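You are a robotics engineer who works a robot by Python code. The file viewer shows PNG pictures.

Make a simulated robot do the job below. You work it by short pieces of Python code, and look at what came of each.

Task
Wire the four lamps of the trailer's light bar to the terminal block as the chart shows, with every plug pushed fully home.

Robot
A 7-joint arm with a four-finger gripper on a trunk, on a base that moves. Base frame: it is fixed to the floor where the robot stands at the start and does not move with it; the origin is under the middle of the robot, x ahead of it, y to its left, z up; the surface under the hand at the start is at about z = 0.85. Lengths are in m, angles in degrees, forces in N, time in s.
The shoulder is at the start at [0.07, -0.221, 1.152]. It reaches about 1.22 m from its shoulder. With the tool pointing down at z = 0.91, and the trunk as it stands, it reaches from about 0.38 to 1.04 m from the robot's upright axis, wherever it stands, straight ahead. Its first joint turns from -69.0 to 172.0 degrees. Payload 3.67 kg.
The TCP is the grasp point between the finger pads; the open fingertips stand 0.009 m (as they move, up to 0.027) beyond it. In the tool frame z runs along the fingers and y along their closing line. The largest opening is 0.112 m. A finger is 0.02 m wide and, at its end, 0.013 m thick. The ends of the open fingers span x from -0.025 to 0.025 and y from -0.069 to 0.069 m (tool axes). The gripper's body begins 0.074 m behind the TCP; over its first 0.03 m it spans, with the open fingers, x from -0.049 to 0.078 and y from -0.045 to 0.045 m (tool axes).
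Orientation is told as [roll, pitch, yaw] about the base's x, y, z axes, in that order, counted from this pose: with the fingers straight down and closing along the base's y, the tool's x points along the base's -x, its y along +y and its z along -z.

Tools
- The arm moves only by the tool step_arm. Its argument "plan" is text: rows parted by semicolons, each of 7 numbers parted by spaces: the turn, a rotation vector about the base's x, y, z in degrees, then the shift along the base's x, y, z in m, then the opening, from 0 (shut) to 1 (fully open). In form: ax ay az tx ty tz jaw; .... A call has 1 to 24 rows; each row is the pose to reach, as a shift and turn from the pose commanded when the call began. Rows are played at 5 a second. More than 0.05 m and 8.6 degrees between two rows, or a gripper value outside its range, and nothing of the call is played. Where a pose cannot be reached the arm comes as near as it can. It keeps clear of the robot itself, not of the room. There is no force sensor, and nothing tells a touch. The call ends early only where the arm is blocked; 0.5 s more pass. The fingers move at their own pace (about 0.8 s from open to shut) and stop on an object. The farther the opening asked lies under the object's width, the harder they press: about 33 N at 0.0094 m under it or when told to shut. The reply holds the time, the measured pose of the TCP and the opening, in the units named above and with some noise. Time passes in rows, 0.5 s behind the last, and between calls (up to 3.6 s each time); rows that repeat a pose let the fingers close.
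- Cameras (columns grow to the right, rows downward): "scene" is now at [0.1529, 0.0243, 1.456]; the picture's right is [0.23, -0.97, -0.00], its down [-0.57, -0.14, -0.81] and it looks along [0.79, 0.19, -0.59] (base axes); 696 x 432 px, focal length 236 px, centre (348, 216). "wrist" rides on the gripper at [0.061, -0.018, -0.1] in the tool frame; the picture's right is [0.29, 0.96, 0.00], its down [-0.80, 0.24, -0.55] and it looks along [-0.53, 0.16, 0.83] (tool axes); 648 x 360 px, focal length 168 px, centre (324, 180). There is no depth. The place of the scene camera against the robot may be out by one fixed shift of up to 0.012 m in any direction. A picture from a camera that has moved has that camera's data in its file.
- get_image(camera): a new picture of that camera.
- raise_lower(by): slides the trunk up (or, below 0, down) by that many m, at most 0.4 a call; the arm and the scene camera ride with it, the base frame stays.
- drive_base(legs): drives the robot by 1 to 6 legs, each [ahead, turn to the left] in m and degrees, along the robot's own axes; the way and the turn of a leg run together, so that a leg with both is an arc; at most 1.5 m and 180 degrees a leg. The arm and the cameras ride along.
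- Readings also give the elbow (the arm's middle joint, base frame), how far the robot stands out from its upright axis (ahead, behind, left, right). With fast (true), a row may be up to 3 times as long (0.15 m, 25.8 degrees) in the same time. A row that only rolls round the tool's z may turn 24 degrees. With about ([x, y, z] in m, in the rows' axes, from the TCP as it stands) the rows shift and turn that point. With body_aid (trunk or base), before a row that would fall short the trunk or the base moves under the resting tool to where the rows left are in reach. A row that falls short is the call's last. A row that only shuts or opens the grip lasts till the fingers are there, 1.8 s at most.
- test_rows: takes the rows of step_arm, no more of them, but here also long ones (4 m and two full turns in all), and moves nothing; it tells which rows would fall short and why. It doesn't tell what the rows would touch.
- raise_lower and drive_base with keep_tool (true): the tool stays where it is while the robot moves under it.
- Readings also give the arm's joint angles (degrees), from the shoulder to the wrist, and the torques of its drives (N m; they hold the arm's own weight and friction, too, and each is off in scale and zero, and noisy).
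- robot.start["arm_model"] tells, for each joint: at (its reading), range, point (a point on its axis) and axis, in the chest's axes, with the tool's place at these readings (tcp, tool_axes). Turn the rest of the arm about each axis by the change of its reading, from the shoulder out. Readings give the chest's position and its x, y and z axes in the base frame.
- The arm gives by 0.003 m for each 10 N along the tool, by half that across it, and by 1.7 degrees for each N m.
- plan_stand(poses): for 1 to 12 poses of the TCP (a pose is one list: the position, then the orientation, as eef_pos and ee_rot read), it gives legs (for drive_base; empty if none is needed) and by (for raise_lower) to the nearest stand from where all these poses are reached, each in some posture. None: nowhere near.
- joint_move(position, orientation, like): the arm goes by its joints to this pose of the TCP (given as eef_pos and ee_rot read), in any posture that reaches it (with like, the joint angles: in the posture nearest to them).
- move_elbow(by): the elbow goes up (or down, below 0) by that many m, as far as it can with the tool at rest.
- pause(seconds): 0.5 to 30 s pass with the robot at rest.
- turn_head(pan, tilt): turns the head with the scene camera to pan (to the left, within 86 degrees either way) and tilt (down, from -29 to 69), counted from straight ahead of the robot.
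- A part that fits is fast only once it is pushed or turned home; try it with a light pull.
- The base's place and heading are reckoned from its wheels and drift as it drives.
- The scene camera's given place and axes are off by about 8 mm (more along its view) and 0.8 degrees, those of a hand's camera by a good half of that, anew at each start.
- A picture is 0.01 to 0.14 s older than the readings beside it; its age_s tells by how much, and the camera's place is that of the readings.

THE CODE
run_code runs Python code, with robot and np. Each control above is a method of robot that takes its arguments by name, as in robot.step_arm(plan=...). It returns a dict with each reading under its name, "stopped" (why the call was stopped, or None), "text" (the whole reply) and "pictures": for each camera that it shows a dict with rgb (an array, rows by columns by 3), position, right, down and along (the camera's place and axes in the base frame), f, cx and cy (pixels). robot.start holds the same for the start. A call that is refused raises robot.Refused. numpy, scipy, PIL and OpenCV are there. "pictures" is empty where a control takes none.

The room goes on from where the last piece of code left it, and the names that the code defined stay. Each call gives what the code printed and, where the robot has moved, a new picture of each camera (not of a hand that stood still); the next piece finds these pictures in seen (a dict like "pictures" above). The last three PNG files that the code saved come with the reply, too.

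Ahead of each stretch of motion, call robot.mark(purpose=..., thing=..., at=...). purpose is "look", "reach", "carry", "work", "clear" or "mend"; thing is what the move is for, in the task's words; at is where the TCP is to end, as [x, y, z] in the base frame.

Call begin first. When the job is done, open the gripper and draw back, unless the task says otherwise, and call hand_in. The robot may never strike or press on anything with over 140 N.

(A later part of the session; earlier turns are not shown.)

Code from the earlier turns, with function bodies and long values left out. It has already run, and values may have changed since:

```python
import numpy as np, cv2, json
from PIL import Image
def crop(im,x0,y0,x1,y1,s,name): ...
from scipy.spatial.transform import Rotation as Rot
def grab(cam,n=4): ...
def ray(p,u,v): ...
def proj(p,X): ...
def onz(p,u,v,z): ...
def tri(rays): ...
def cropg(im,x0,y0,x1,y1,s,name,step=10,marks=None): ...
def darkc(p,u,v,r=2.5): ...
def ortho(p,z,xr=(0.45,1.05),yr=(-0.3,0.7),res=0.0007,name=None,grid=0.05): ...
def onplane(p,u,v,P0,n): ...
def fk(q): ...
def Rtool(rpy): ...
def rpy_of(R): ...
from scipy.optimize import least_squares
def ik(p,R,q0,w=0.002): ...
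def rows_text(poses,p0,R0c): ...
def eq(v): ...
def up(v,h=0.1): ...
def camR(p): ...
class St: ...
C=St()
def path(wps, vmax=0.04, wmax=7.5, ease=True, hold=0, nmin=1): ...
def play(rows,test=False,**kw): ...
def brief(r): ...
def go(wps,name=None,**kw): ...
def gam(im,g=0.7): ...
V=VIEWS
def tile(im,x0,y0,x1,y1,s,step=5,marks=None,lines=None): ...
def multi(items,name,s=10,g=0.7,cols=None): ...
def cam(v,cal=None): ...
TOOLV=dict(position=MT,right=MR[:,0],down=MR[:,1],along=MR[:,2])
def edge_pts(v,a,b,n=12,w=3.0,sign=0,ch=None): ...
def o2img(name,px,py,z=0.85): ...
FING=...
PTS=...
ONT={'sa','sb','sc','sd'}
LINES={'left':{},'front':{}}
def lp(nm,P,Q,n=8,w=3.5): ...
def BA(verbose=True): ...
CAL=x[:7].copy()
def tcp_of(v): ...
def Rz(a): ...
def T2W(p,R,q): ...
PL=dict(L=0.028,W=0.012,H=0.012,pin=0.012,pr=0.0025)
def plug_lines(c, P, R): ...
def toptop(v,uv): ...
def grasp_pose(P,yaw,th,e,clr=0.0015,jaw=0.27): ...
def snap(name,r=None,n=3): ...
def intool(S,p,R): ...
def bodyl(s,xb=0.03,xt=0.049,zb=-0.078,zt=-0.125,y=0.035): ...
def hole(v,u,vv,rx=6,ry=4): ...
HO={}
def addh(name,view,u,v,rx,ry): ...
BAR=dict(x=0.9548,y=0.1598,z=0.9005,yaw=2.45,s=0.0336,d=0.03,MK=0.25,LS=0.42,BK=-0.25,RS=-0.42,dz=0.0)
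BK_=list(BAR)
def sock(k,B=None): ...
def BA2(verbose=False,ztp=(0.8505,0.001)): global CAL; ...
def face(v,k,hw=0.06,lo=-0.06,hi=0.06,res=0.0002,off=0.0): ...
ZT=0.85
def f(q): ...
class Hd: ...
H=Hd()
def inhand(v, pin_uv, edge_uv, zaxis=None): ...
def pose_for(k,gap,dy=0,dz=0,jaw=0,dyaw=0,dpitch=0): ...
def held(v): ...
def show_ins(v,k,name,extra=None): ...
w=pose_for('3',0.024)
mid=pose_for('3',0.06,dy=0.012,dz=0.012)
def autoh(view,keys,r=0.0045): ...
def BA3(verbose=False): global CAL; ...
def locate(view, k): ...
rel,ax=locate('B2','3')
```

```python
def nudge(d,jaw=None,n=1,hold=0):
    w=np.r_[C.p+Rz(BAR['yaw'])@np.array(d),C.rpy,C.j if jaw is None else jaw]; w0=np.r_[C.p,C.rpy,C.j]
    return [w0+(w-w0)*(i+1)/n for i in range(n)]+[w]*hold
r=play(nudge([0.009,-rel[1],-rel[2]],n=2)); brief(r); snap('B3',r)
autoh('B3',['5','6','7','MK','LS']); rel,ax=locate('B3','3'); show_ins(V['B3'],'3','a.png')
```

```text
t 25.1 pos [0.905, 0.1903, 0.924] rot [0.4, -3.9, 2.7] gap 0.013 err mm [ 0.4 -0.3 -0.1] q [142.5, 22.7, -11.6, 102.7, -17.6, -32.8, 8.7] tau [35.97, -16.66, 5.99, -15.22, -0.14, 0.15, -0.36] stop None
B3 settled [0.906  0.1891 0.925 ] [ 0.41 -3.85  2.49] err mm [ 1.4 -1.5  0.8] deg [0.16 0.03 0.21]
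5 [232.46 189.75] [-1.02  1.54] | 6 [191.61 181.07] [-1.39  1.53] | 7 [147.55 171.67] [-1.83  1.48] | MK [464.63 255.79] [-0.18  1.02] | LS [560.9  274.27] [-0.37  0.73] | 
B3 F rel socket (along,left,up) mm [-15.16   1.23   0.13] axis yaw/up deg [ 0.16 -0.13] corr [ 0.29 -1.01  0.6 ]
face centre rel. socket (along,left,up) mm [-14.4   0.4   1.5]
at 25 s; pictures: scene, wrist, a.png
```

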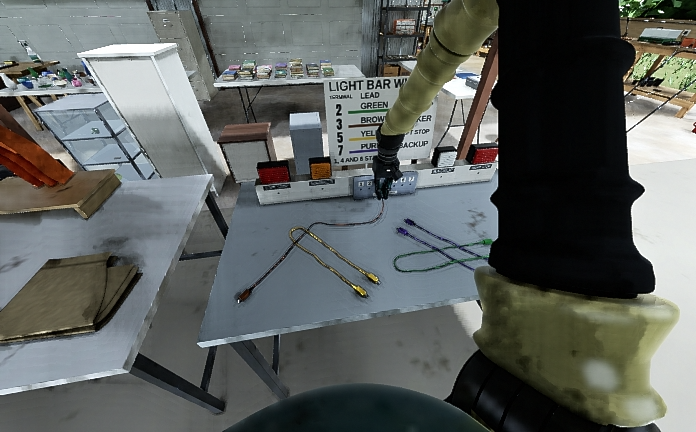

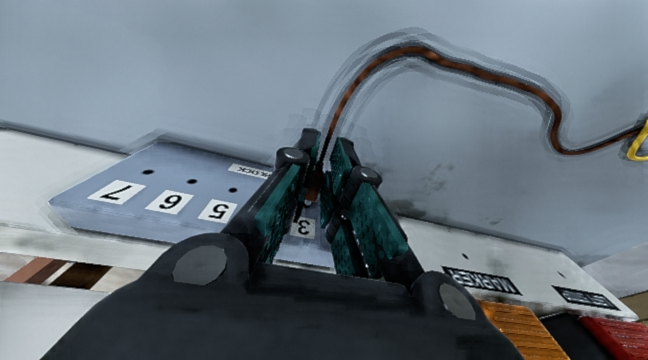

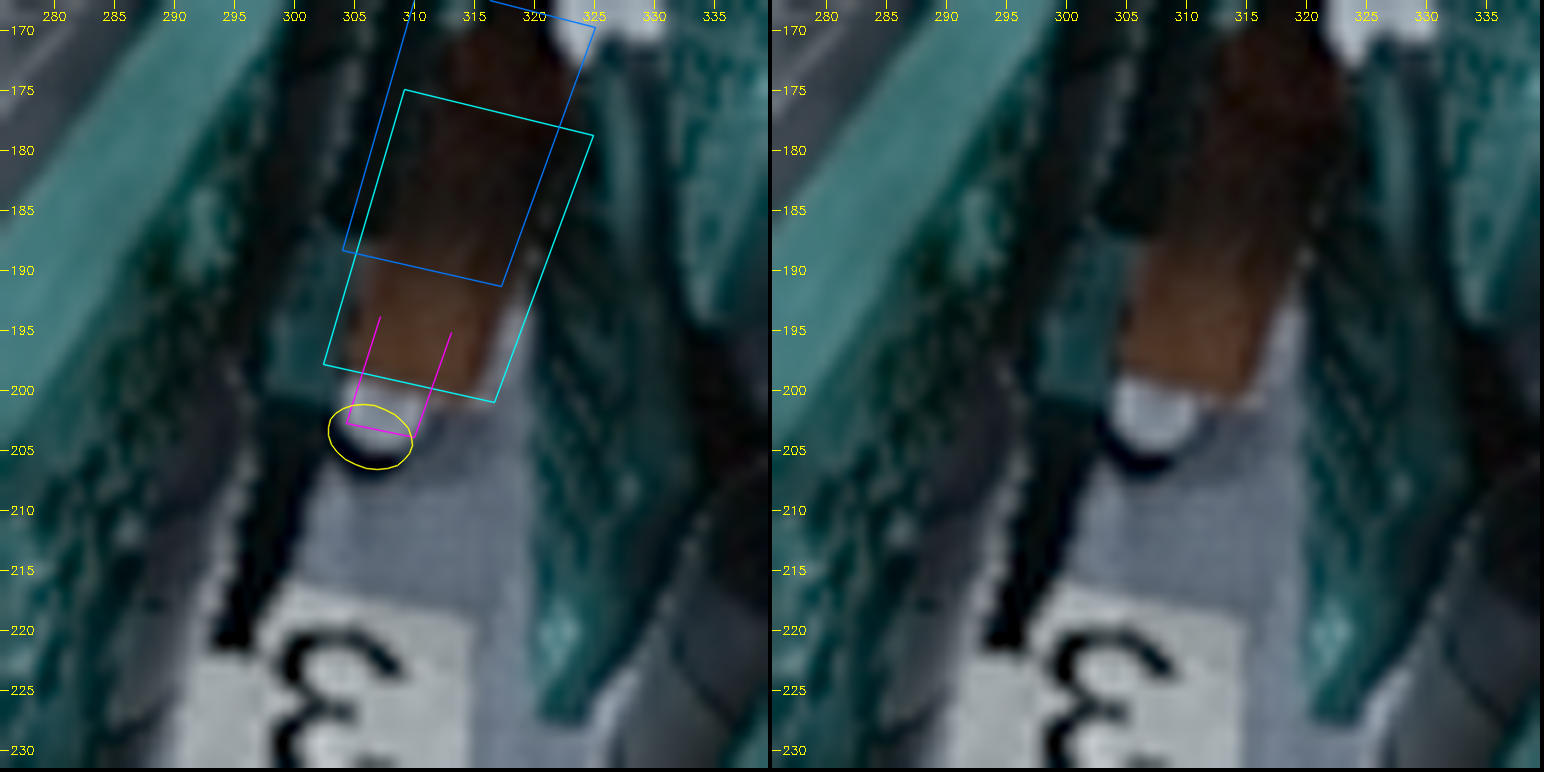

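```python
def locate(view,k,sp=0.001):
    v=V[view]; hs={n:h[view] for n,h in HO.items() if view in h}
    def f(d):
        c=cam(v,CAL+np.r_[d,0]); return np.r_[d[:3]/sp,d[3:]/np.radians(0.1),np.concatenate([(proj(c,sock(n))-uv)/(0.06 if n==k else 0.12) for n,uv in hs.items()])] if hs else d
    s=least_squares(f,np.zeros(6),x_scale=0.001); d=s.x; v['d']=d
    c=cam(v,CAL+np.r_[d,0]); ct=cam(TOOLV); Rc=np.array([c['right'],c['down'],c['along']]).T; Rt=np.array([ct['right'],ct['down'],ct['along']]).T
    R=Rc@Rt.T; p=c['position']-R@ct['position']; F=p+R@H.F; Rb=Rz(BAR['yaw']); rel=Rb.T@(F-sock(k)); ax=Rb.T@R@H.R[:,0]; v['tcp']=(p,R)
    print(view,'F rel socket (along,left,up) mm',(rel*1000).round(2),'axis yaw/up deg',np.degrees(ax[1:]).round(2),'corr',(d[:3]*1000).round(2),'true-cmd',((p-v['cmd'][:3])*1000).round(2),'cost',round(s.cost,1))
    return rel,ax
def show_ins(v,k,name):
    c=cam(v,CAL+np.r_[v.get('d',np.zeros(6)),0]); p,R=v.get('tcp') or tcp_of(v); Rp=R@H.R; F=p+R@H.F; Rb=Rz(BAR['yaw'])
    an=np.linspace(0,2*np.pi,25); ring=proj(c,sock(k)+np.outer(np.cos(an),Rb[:,1])*0.003+np.outer(np.sin(an),[0,0,1])*0.003)
    ls=plug_lines(c,F-Rp[:,0]*PL['L']/2,Rp)+[(ring,(255,255,0))]
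    multi([(v['rgb'],(308,200),32,None,ls),(v['rgb'],(308,200),32)],name,s=12,g=0.6)
locate('B2','3'); rel,ax=locate('B3','3')
robot.mark(purpose='work',thing='push brown plug into terminal 3',at=list(pose_for('3',0)[:3]))
rows=nudge([0.002,-0.001,0]); w=rows[0].copy(); a=Rz(BAR['yaw'])[:,0]
rows+=[np.r_[w[:3]+a*0.003*i,w[3:]] for i in (1,2)]
r=play(rows); brief(r); snap('B4',r)
autoh('B4',['5','6','7','MK','LS']); rel,ax=locate('B4','3'); show_ins(V['B4'],'3','a.png')
```

```text
B2 F rel socket (along,left,up) mm [-23.97  -1.17  -0.31] axis yaw/up deg [0.19 0.14] corr [ 0.22  0.02 -0.48] true-cmd [ 0.83 -2.05 -0.75] cost 1.1
B3 F rel socket (along,left,up) mm [-15.1    1.15   0.02] axis yaw/up deg [ 0.17 -0.06] corr [ 0.18 -1.25  0.72] true-cmd [ 0.73 -0.92 -0.62] cost 2.0
t 26.0 pos [0.9107, 0.1887, 0.9229] rot [0.6, -3.6, 2.8] gap 0.013 err mm [-2.  -1.3 -1.2] q [142.0, 23.0, -11.2, 101.5, -17.6, -33.6, 8.2] tau [37.4, -17.91, 6.31, -19.38, -0.24, 1.17, -0.22] stop None
B4 settled [0.912  0.1887 0.9224] [ 0.54 -3.67  2.71] err mm [-0.6 -1.3 -1.7] deg [0.28 0.22 0.44]
5 [232.2  185.41] [-0.17  0.13] | 6 [189.94 176.27] [-0.15  0.2 ] | 7 [144.25 166.23] [-0.06  0.14] | MK [468.49 254.45] [-0.83 -0.13] | LS [565.06 273.41] [-1.27 -0.25] | 
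B4 F rel socket (along,left,up) mm [-9.01  0.63 -1.03] axis yaw/up deg [ 0.41 -0.21] corr [ 0.18 -0.17 -0.45] true-cmd [-1.12 -0.69 -1.58] cost 0.6
at 26 s; pictures: scene, wrist, a.png
```

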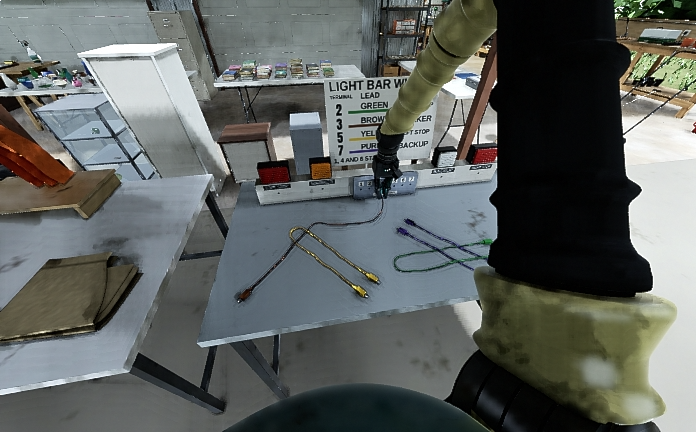

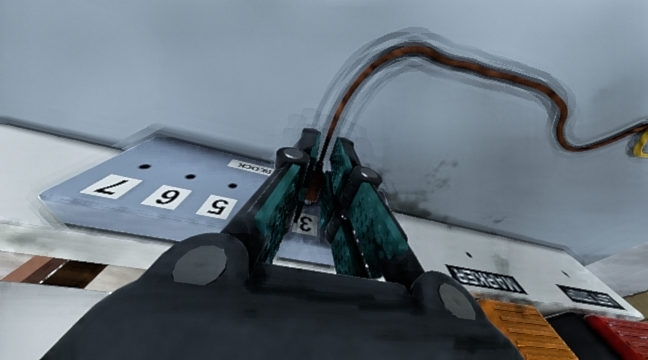

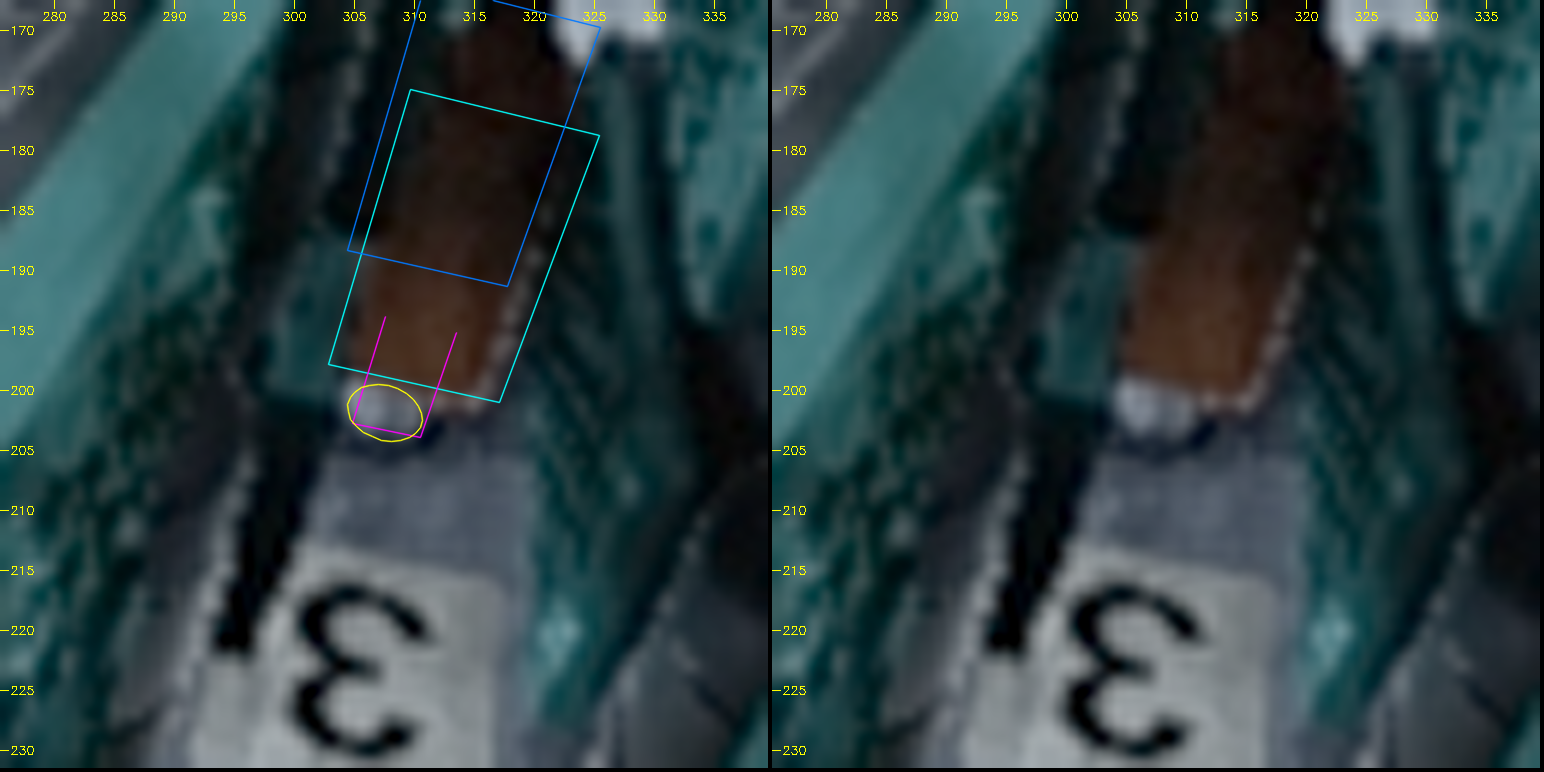

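```python
def jac(r,pt_tool):
    q=np.array(r['joint angles'],float); Rc=np.array(r['chest axes']).T
    def P(q):
        p,R,_=fk(q); return Rc@(p+R@pt_tool),Rc@R
    p0,R0_=P(q); J=np.zeros((6,7))
    for i in range(7):
        d=q.copy(); d[i]+=0.01; p1,R1=P(d); J[:3,i]=(p1-p0)/np.radians(0.01); J[3:,i]=Rot.from_matrix(R1@R0_.T).as_rotvec()/np.radians(0.01)
    return J
SIG=np.array([0.8,0.9,0.7,0.7,0.1,0.1,0.08])
def force(r,ref):
    J=jac(r,H.F+H.R[:,0]*0.005); dt=np.array(r['joint torques'])-np.array(ref['joint torques'])
    A=np.vstack([J.T/SIG[:,None],np.hstack([np.zeros((3,3)),np.eye(3)/0.1])]); b=np.r_[dt/SIG,0,0,0]
    w=np.linalg.lstsq(A,b,rcond=None)[0]; F=Rz(BAR['yaw']).T@w[:3]
    print('force by hand (along,left,up) N',F.round(1),'M',w[3:].round(2),'res',(dt-J.T@w).round(2)); return F
force(V['B4']['read'],V['B3']['read']); force(V['B2']['read'],V['B3']['read']); print(jac(r,H.F)[:3].round(3))
```

```text
force by hand (along,left,up) N [ 4.2 -0.7  1.7] M [-0.01  0.03 -0.07] res [-0.66 -0.69  0.29 -0.94  0.01 -0.04  0.04]
force by hand (along,left,up) N [-0.1 -0.2  0. ] M [-0.02 -0.01 -0.04] res [ 0.03 -0.2   0.57  0.38 -0.06  0.01  0.07]
[[ 0.237 -0.087  0.065 -0.604 -0.024  0.24   0.003]
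 [ 0.087 -0.268  0.704  0.099  0.106  0.047 -0.034]
 [ 0.683 -0.224  0.106 -0.355 -0.003  0.05  -0.   ]]
at 26 s; pictures: none, as the robot has not moved
```

```python
REF=V['B3']['read']
r=play(nudge([0.006,0,-0.0005],n=2)); brief(r); snap('B5',r); force(r,REF)
autoh('B5',['5','6','7','MK','LS']); rel,ax=locate('B5','3'); show_ins(V['B5'],'3','a.png')
```

```text
t 26.7 pos [0.9147, 0.1902, 0.9226] rot [0.6, -3.4, 2.5] gap 0.013 err mm [-3.9 -0.  -1. ] q [141.6, 23.1, -11.0, 100.8, -17.3, -34.3, 8.2] tau [38.65, -15.97, 4.35, -24.21, -0.66, 3.26, -0.17] stop None
B5 settled [0.915  0.1893 0.9243] [ 0.52 -3.39  2.6 ] err mm [-3.6 -0.9  0.6] deg [0.24 0.5  0.33]
force by hand (along,left,up) N [13.6 -3.7 -0.4] M [ 0.04  0.02 -0.04] res [-0.02  0.86 -0.25 -0.57  0.07 -0.02 -0.02]
5 [231.99 183.26] [-0.68  1.63] | 6 [189.36 174.09] [-0.98  1.8 ] | 7 [143.02 164.03] [-1.5   1.84] | MK [470.56 252.86] [0.13 0.72] | LS [568.08 271.92] [0.1  0.39] | 
B5 F rel socket (along,left,up) mm [-6.31  0.79 -0.89] axis yaw/up deg [ 0.2  -0.51] corr [ 0.03 -1.29  0.64] true-cmd [-4.31 -0.55 -0.76] cost 2.8
at 27 s; pictures: scene, wrist, a.png
```

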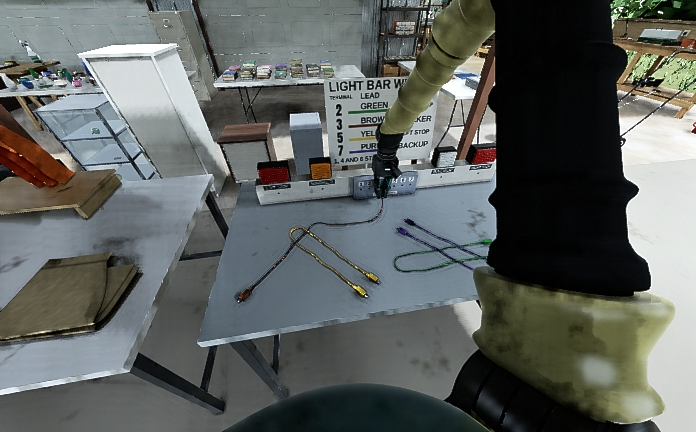

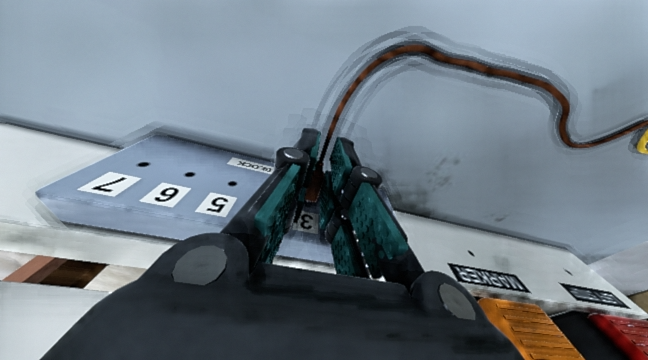

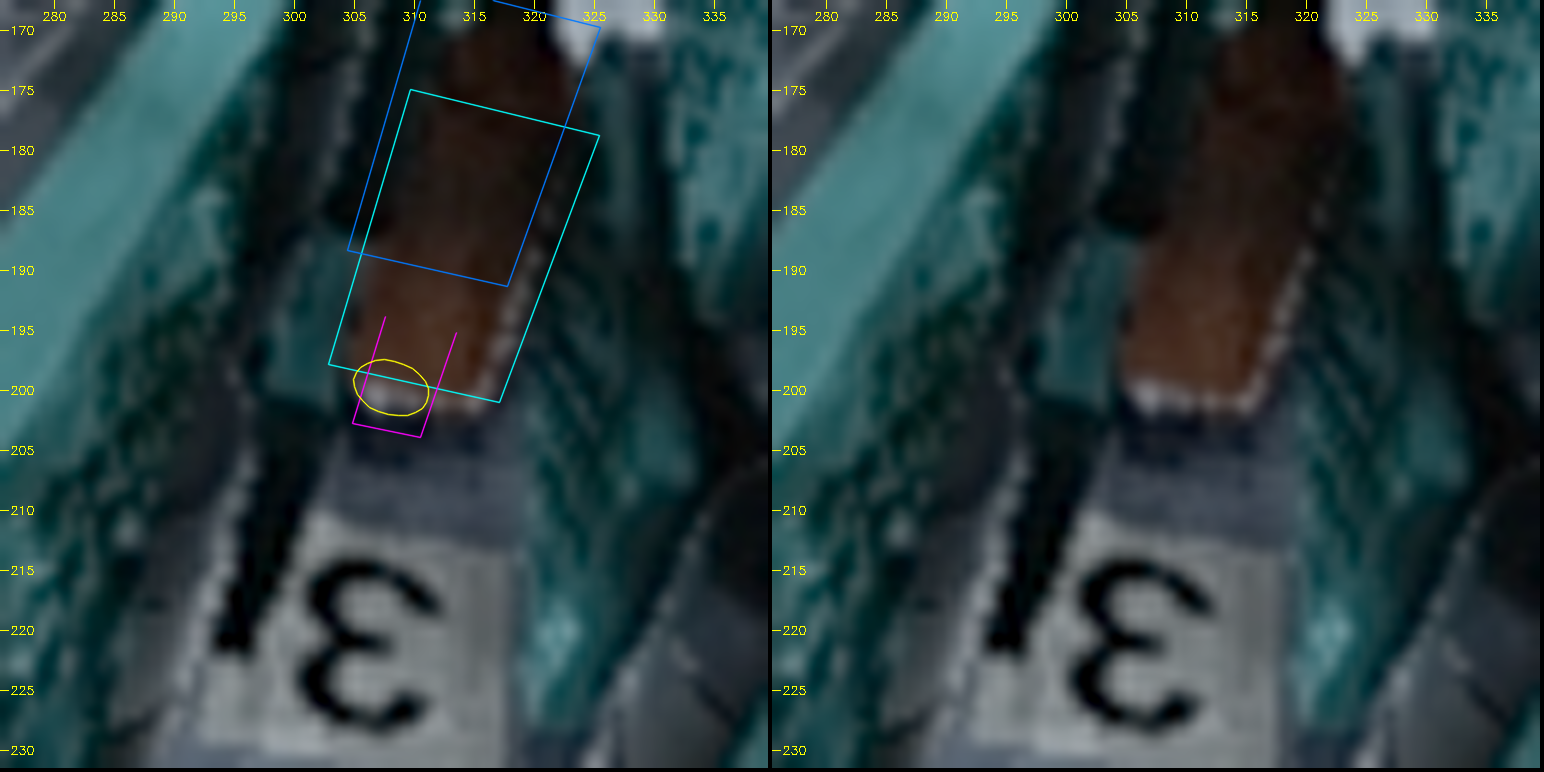

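```python
r=play(nudge([0.007,0.0008,0],n=2)); brief(r); snap('B6',r); force(r,REF)
autoh('B6',['5','6','7','MK','LS']); rel,ax=locate('B6','3'); show_ins(V['B6'],'3','a.png')
```

```text
t 27.3 pos [0.9192, 0.1903, 0.9221] rot [0.5, -3.3, 2.2] gap 0.013 err mm [-6.4 -1.  -1.5] q [141.0, 23.1, -10.8, 99.8, -17.0, -34.9, 8.3] tau [39.21, -18.2, 10.02, -29.92, -0.41, 5.24, -0.35] stop None
B6 settled [0.9192 0.1909 0.9232] [ 0.51 -3.16  2.24] err mm [-6.4 -0.5 -0.5] deg [ 0.23  0.73 -0.03]
force by hand (along,left,up) N [21.8  1.4 -1.3] M [-0.01  0.07 -0.02] res [-1.18  0.7   1.19 -2.41 -0.02 -0.11  0.02]
5 [231.68 179.36] [1.17 0.46] | 6 [188.33 170.05] [1.2  0.61] | 7 [141.27 159.81] [1.08 0.61] | MK [474.59 250.62] [ 0.5  -0.14] | LS [574.06 270.07] [ 0.13 -0.29] | 
B6 F rel socket (along,left,up) mm [-1.6   0.95 -0.9 ] axis yaw/up deg [-0.13 -0.71] corr [-1.06 -0.4  -0.14] true-cmd [-6.5  -1.05 -0.64] cost 1.8
at 27 s; pictures: scene, wrist, a.png
```

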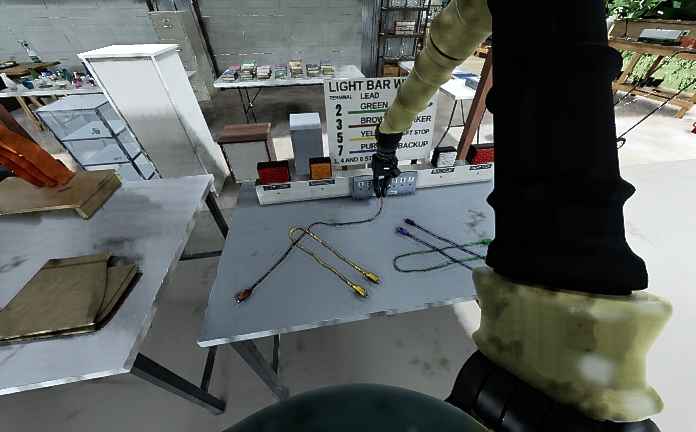

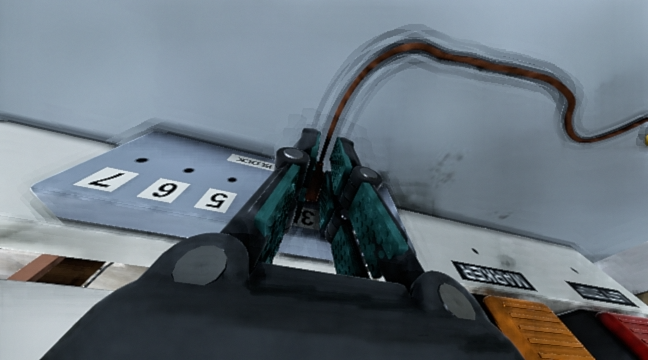

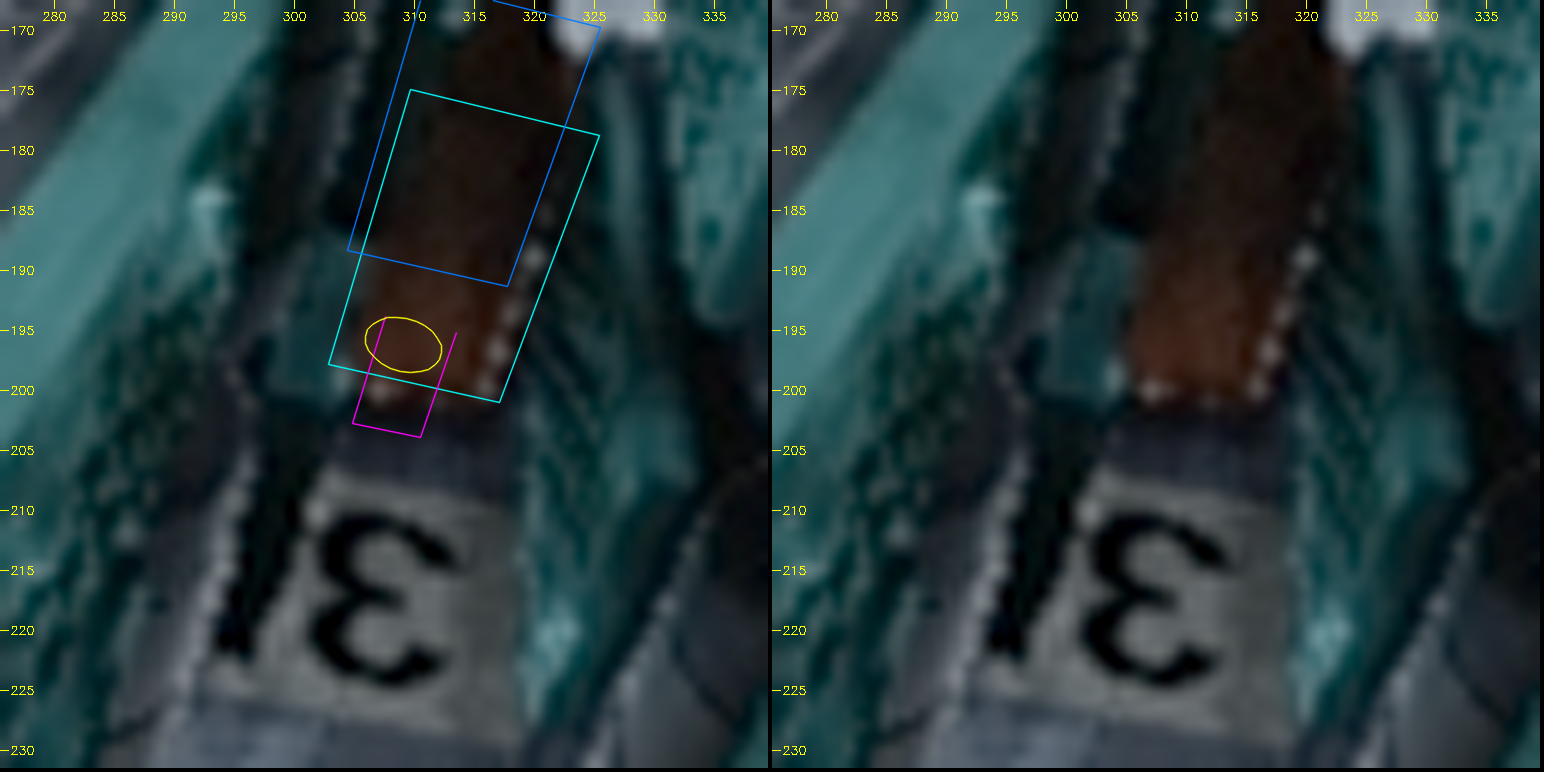

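```python
r=play(nudge([0.004,0,0],n=1)); brief(r); snap('B7',r); force(r,REF)
autoh('B7',['5','6','7','MK','LS']); rel,ax=locate('B7','3'); show_ins(V['B7'],'3','a.png')
```

```text
t 27.7 pos [0.9194, 0.1904, 0.9225] rot [0.5, -2.7, 2.2] gap 0.013 err mm [-10.2  -1.1  -1.1] q [140.8, 23.1, -10.6, 99.4, -16.9, -35.7, 8.2] tau [43.23, -19.67, 9.38, -40.61, -0.86, 9.2, -0.27] stop None
B7 settled [0.9197 0.19   0.9242] [ 0.45 -2.61  2.32] err mm [-9.9 -1.5  0.6] deg [0.14 1.27 0.05]
force by hand (along,left,up) N [38.2 -0.7 -0.6] M [ 0.01  0.09 -0.04] res [-1.4   0.34  0.46 -2.87  0.06 -0.12 -0.01]
5 [231.66 179.27] [-0.29  1.02] | 6 [188.32 170.  ] [-0.5   1.27] | 7 [141.47 159.74] [-0.69  1.32] | MK [475.1  250.92] [0.57 0.17] | LS [574.95 270.43] [ 0.77 -0.1 ] | 
B7 F rel socket (along,left,up) mm [-1.51  0.95 -0.9 ] axis yaw/up deg [-0.17 -1.28] corr [ 0.01 -0.71  0.46] true-cmd [-10.18  -1.15  -0.29] cost 2.3
at 28 s; pictures: scene, wrist, a.png
```

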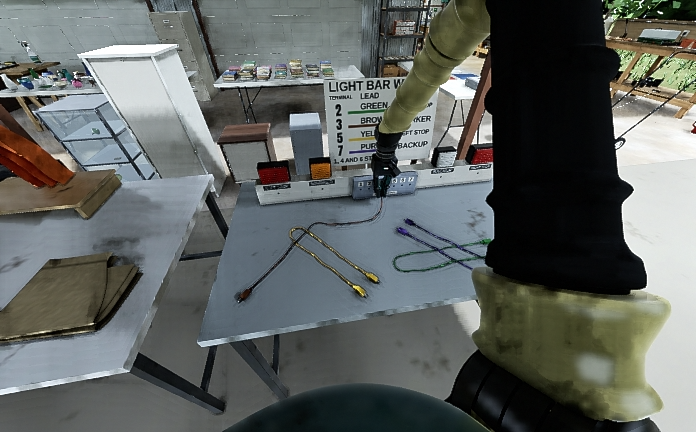

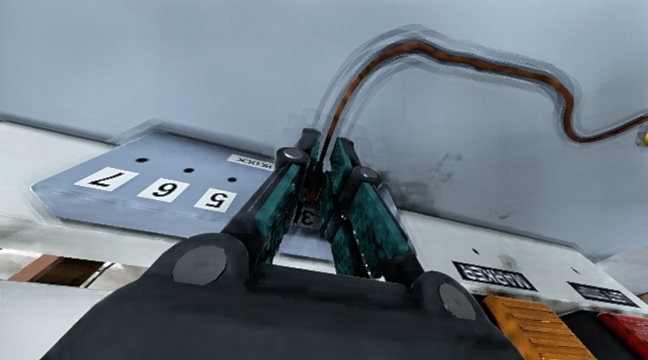

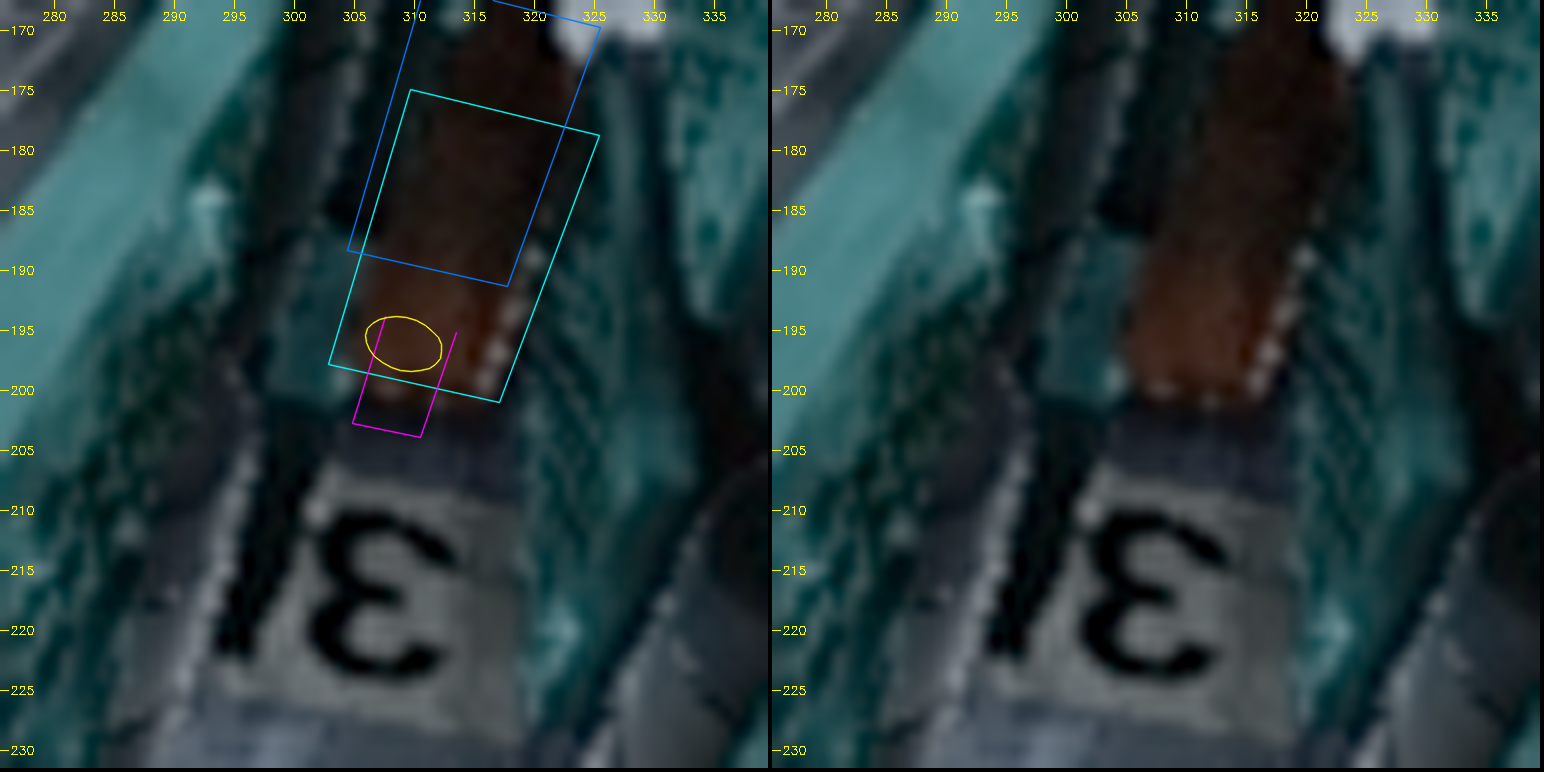

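```python
robot.mark(purpose='work',thing='light pull on brown plug in terminal 3',at=list(C.p-0.012*a))
r=play(nudge([-0.0122,0,0],n=2)); brief(r); snap('B8',r); force(r,REF)
autoh('B8',['5','6','7','MK','LS']); rel,ax=locate('B8','3'); show_ins(V['B8'],'3','a.png')
```

```text
t 28.6 pos [0.919, 0.1904, 0.9218] rot [0.4, -3.6, 2.2] gap 0.013 err mm [ 1.6 -0.6 -1.8] q [141.4, 22.8, -11.1, 100.6, -17.1, -34.0, 8.5] tau [37.39, -16.31, 7.25, -16.99, -0.08, 0.14, -0.38] stop None
B8 settled [0.9198 0.1886 0.9214] [ 0.44 -3.72  2.24] err mm [ 2.4 -2.4 -2.2] deg [ 0.18  0.16 -0.03]
force by hand (along,left,up) N [-0.4  0.6  2.7] M [ 0.    0.03 -0.  ] res [-0.37  1.06  0.63 -1.12 -0.   -0.05  0.  ]
5 [231.6  179.27] [-1.06 -0.49] | 6 [188.3  169.98] [-0.76 -0.25] | 7 [141.44 159.73] [-0.41 -0.18] | MK [474.89 250.71] [-2.07 -1.1 ] | LS [574.85 270.35] [-2.31 -1.19] | 
B8 F rel socket (along,left,up) mm [-1.47  0.96 -1.06] axis yaw/up deg [-0.17 -0.14] corr [ 1.5   0.41 -1.13] true-cmd [ 1.57 -0.65 -1.16] cost 2.6
at 29 s; pictures: scene, wrist, a.png
```

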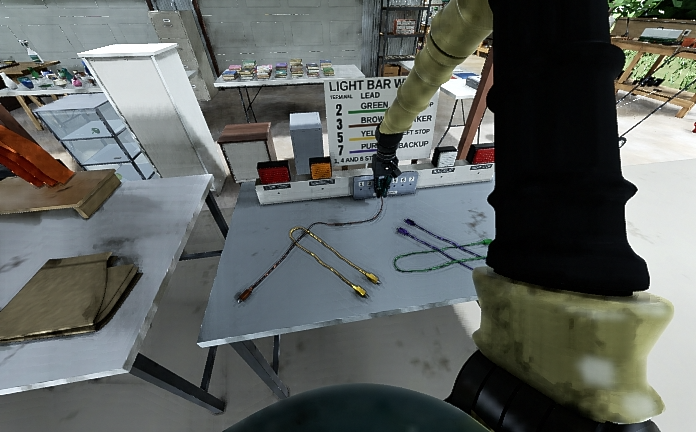

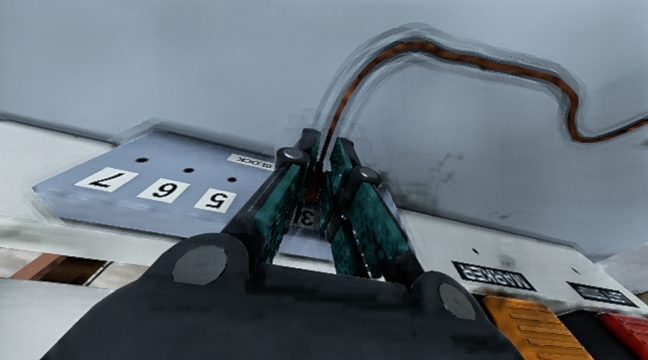

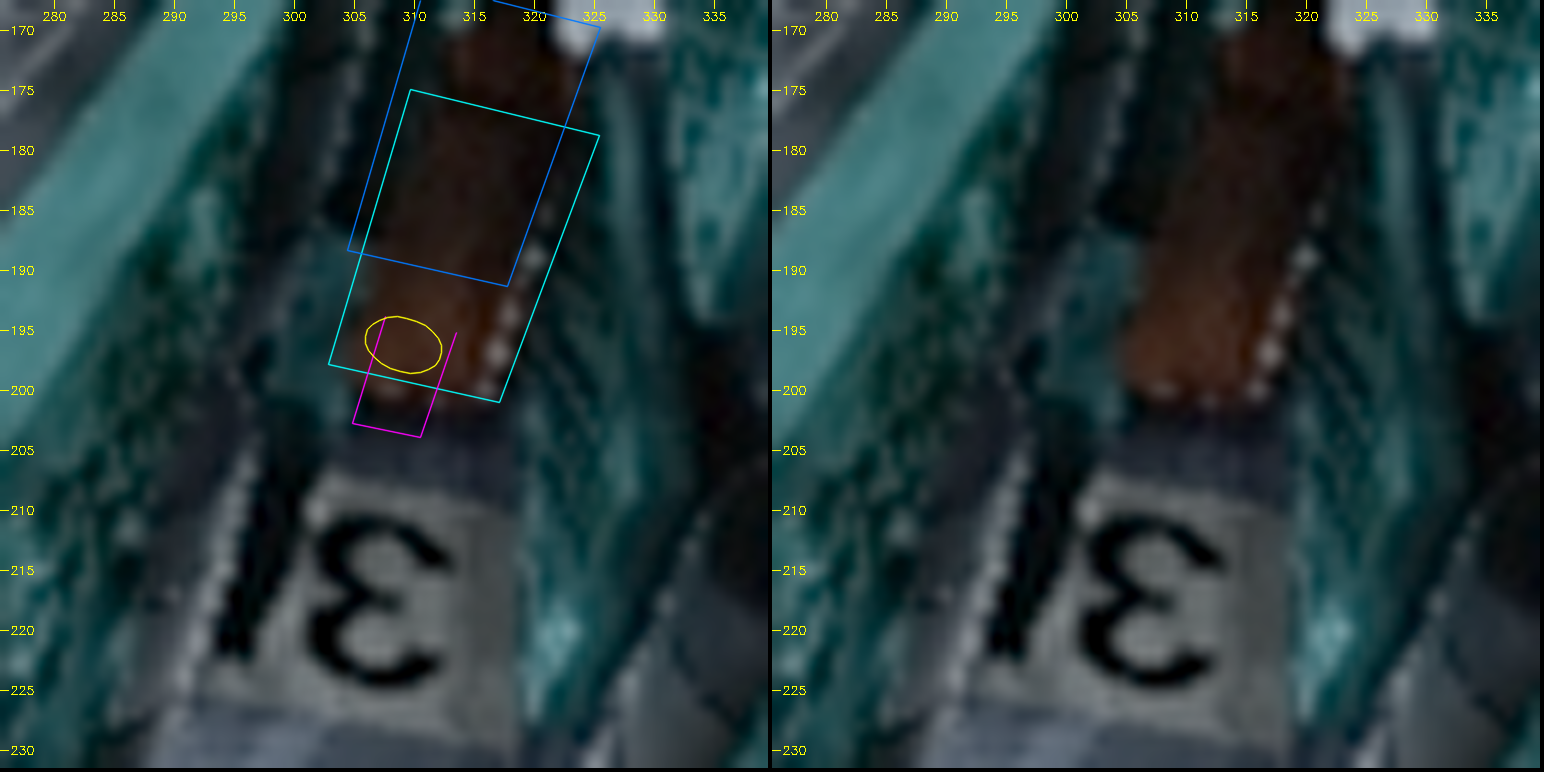

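```python
r=play(nudge([-0.002,0,0],n=1)); brief(r); snap('B9',r); force(r,REF)
autoh('B9',['5','6','7','MK','LS']); rel,ax=locate('B9','3')
```

```text
t 29.1 pos [0.9184, 0.1899, 0.9226] rot [0.6, -3.9, 2.3] gap 0.013 err mm [ 3. -1. -1.] q [141.6, 22.9, -11.1, 100.8, -17.2, -33.5, 8.3] tau [37.0, -15.48, 3.82, -11.26, -0.33, -2.08, -0.16] stop None
B9 settled [0.9191 0.1898 0.9218] [ 0.66 -4.02  2.29] err mm [ 3.6 -1.1 -1.8] deg [ 0.41 -0.13  0.04]
force by hand (along,left,up) N [-10.   -3.3   5.1] M [-0.01 -0.01 -0.03] res [ 0.14  0.42  0.57  0.27 -0.05  0.01  0.05]
5 [231.54 179.23] [ 0.41 -0.36] | 6 [188.06 169.89] [ 0.61 -0.23] | 7 [140.8  159.45] [ 0.7 -0.4] | MK [473.87 250.52] [-0.65 -0.23] | LS [572.55 269.92] [-1.09 -0.14] | 
B9 F rel socket (along,left,up) mm [-1.52  0.94 -1.07] axis yaw/up deg [0.04 0.15] corr [-0.19  0.14 -0.58] true-cmd [ 3.42 -0.79 -1.35] cost 1.3
at 29 s; pictures: scene, wrist
```

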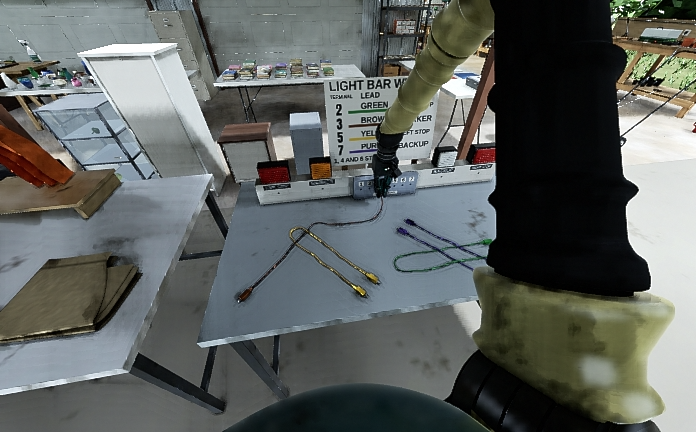

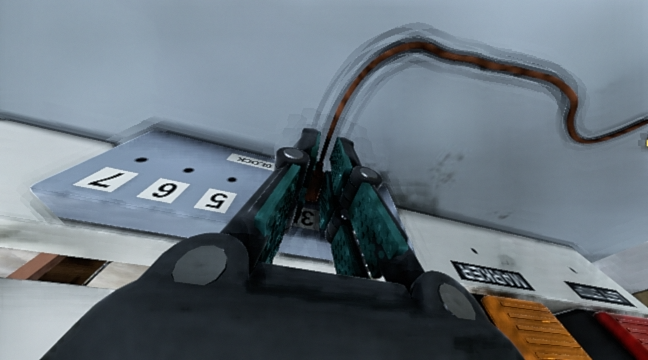

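```python
def release(jaw=0.25,fwd=0.0025):
    a=Rz(BAR['yaw'])[:,0]
    w1=np.r_[C.p+a*fwd,C.rpy,C.j]; w2=w1.copy(); w2[6]=jaw
    return [w1,w2]
def chain(first,wps,**kw):
    sv=(C.p,C.rpy,C.j); C.p,C.rpy,C.j=first[-1][:3],first[-1][3:6],first[-1][6]
    rows=path(wps,**kw); C.p,C.rpy,C.j=sv
    return list(first)+rows
def grasp_pose(P,yaw,th,e,clr=0.0015,jaw=0.27):
    a=Rz(yaw)[:,0]; F=np.array(P)+a*PL['L']/2; t=np.radians(th)
    z=ZT+clr+0.025*np.sin(t)+0.0268*np.cos(t); zF=ZT+PL['H']/2
    d=(0.025+e+(z-zF)*np.sin(t))/np.cos(t); q=F-d*a
    return np.array([q[0],q[1],z,0,-th,yaw,jaw])
def hover_of(g,h=0.055,jaw=0.33):
    w=np.array(g,float); w[2]+=h; w[6]=jaw; return w
gy=grasp_pose([0.579,0.288,0],-138,8,0.011); hy=hover_of(gy)
rel_=release(); p=rel_[-1][:3]
robot.mark(purpose='clear',thing='brown plug in terminal 3',at=list(p+[-0.01,0,0.04]))
up1=np.r_[p+[-0.003,0,0.02],C.rpy,0.25]; up2=np.r_[p+[-0.018,0,0.048],C.rpy+[0,0,-3],0.27]
wps=[[0.76,0.235,1.0,0,-6,-65,0.33],hy]
print(play(chain(rel_+[up1,up2],wps),test=True))
r=play(rel_+[up1,up2]); brief(r); snap('B10',r)
multi([(V['B10']['rgb'],(318,165),50)],'a.png',s=10,g=0.7)
```

```text
every row is in reach
t 30.9 pos [0.8986, 0.1903, 0.9731] rot [0.3, -3.8, -0.5] gap 0.03 err mm [-1.3 -0.7  1.5] q [146.9, 20.8, -13.0, 103.4, -15.7, -36.4, 10.3] tau [34.64, -15.54, 6.01, -17.29, -0.19, 0.05, -0.25] stop None
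B10 settled [0.8988 0.1906 0.9721] [ 0.24 -3.81 -0.39] err mm [-1.2 -0.4  0.4] deg [-0.01  0.07  0.33]
at 31 s; pictures: scene, wrist, a.png
```

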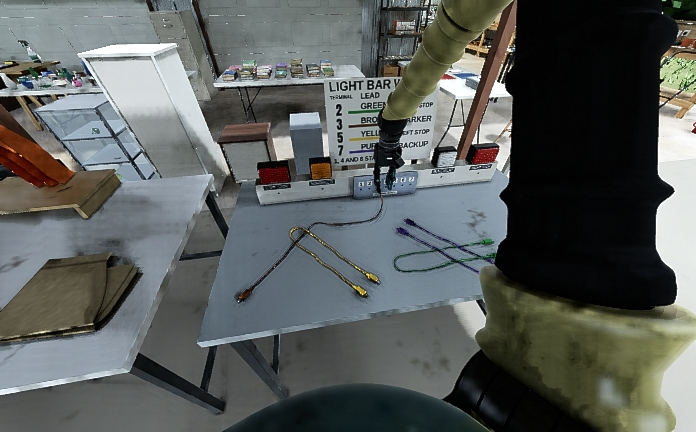

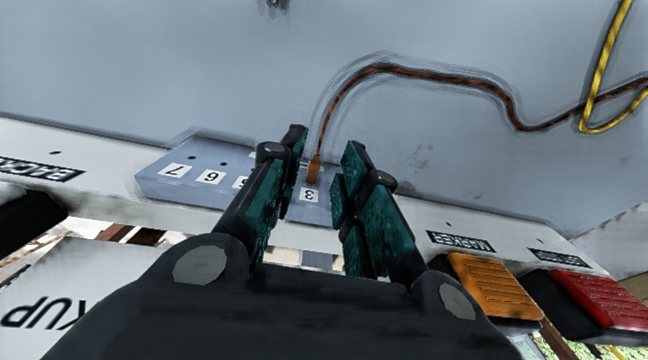

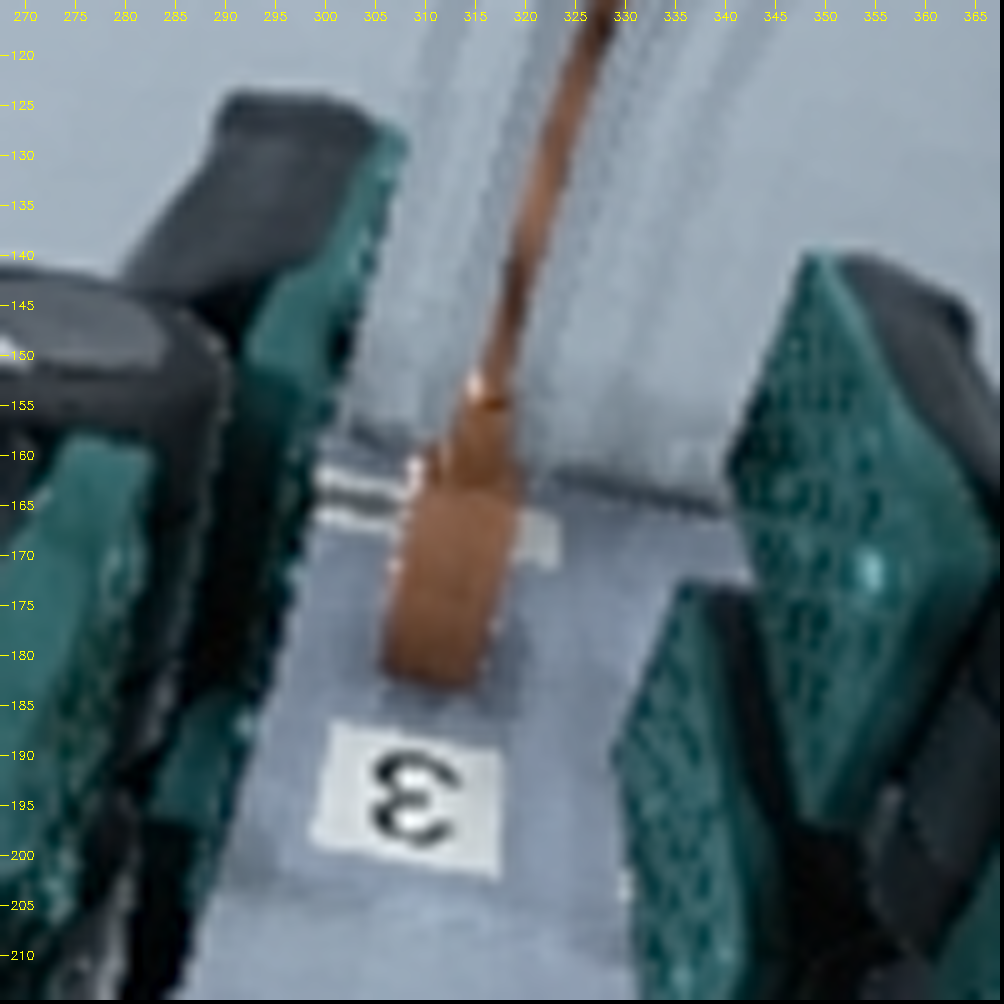

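```python
autoh('B10',['6','7','MK','LS','BK']); locate('B10','3')
v=V['B10']; c10=cam(v,CAL+np.r_[v['d'],0]); Rb=Rz(BAR['yaw'])
Image.fromarray(tile(gam(v['rgb'],0.8),420,215,648,360,6,step=10)).save('a.png')
Image.fromarray(tile(gam(V['B9']['rgb'],0.8),420,215,648,360,6,step=10)).save('b.png')
multi([(v['rgb'],(312,175),25,None,plug_lines(c10,sock('3')-Rb[:,0]*0.013,Rb))],'c.png',s=14)
```

```text
6 [223.21 163.63] [0.85 0.61] | 7 [191.42 157.26] [0.9  0.56] | MK [448.07 223.67] [ 0.27 -0.34] | LS [539.64 240.4 ] [ 0.33 -0.46] | BK [ 54.96 152.29] [1.43 0.9 ] | 
B10 F rel socket (along,left,up) mm [-2.199e+01 -2.000e-02  4.871e+01] axis yaw/up deg [-2.88 -0.06] corr [-0.53 -0.29 -0.51] true-cmd [-1.5  -0.73  0.57] cost 2.7
at 31 s; pictures: a.png, b.png, c.png
```

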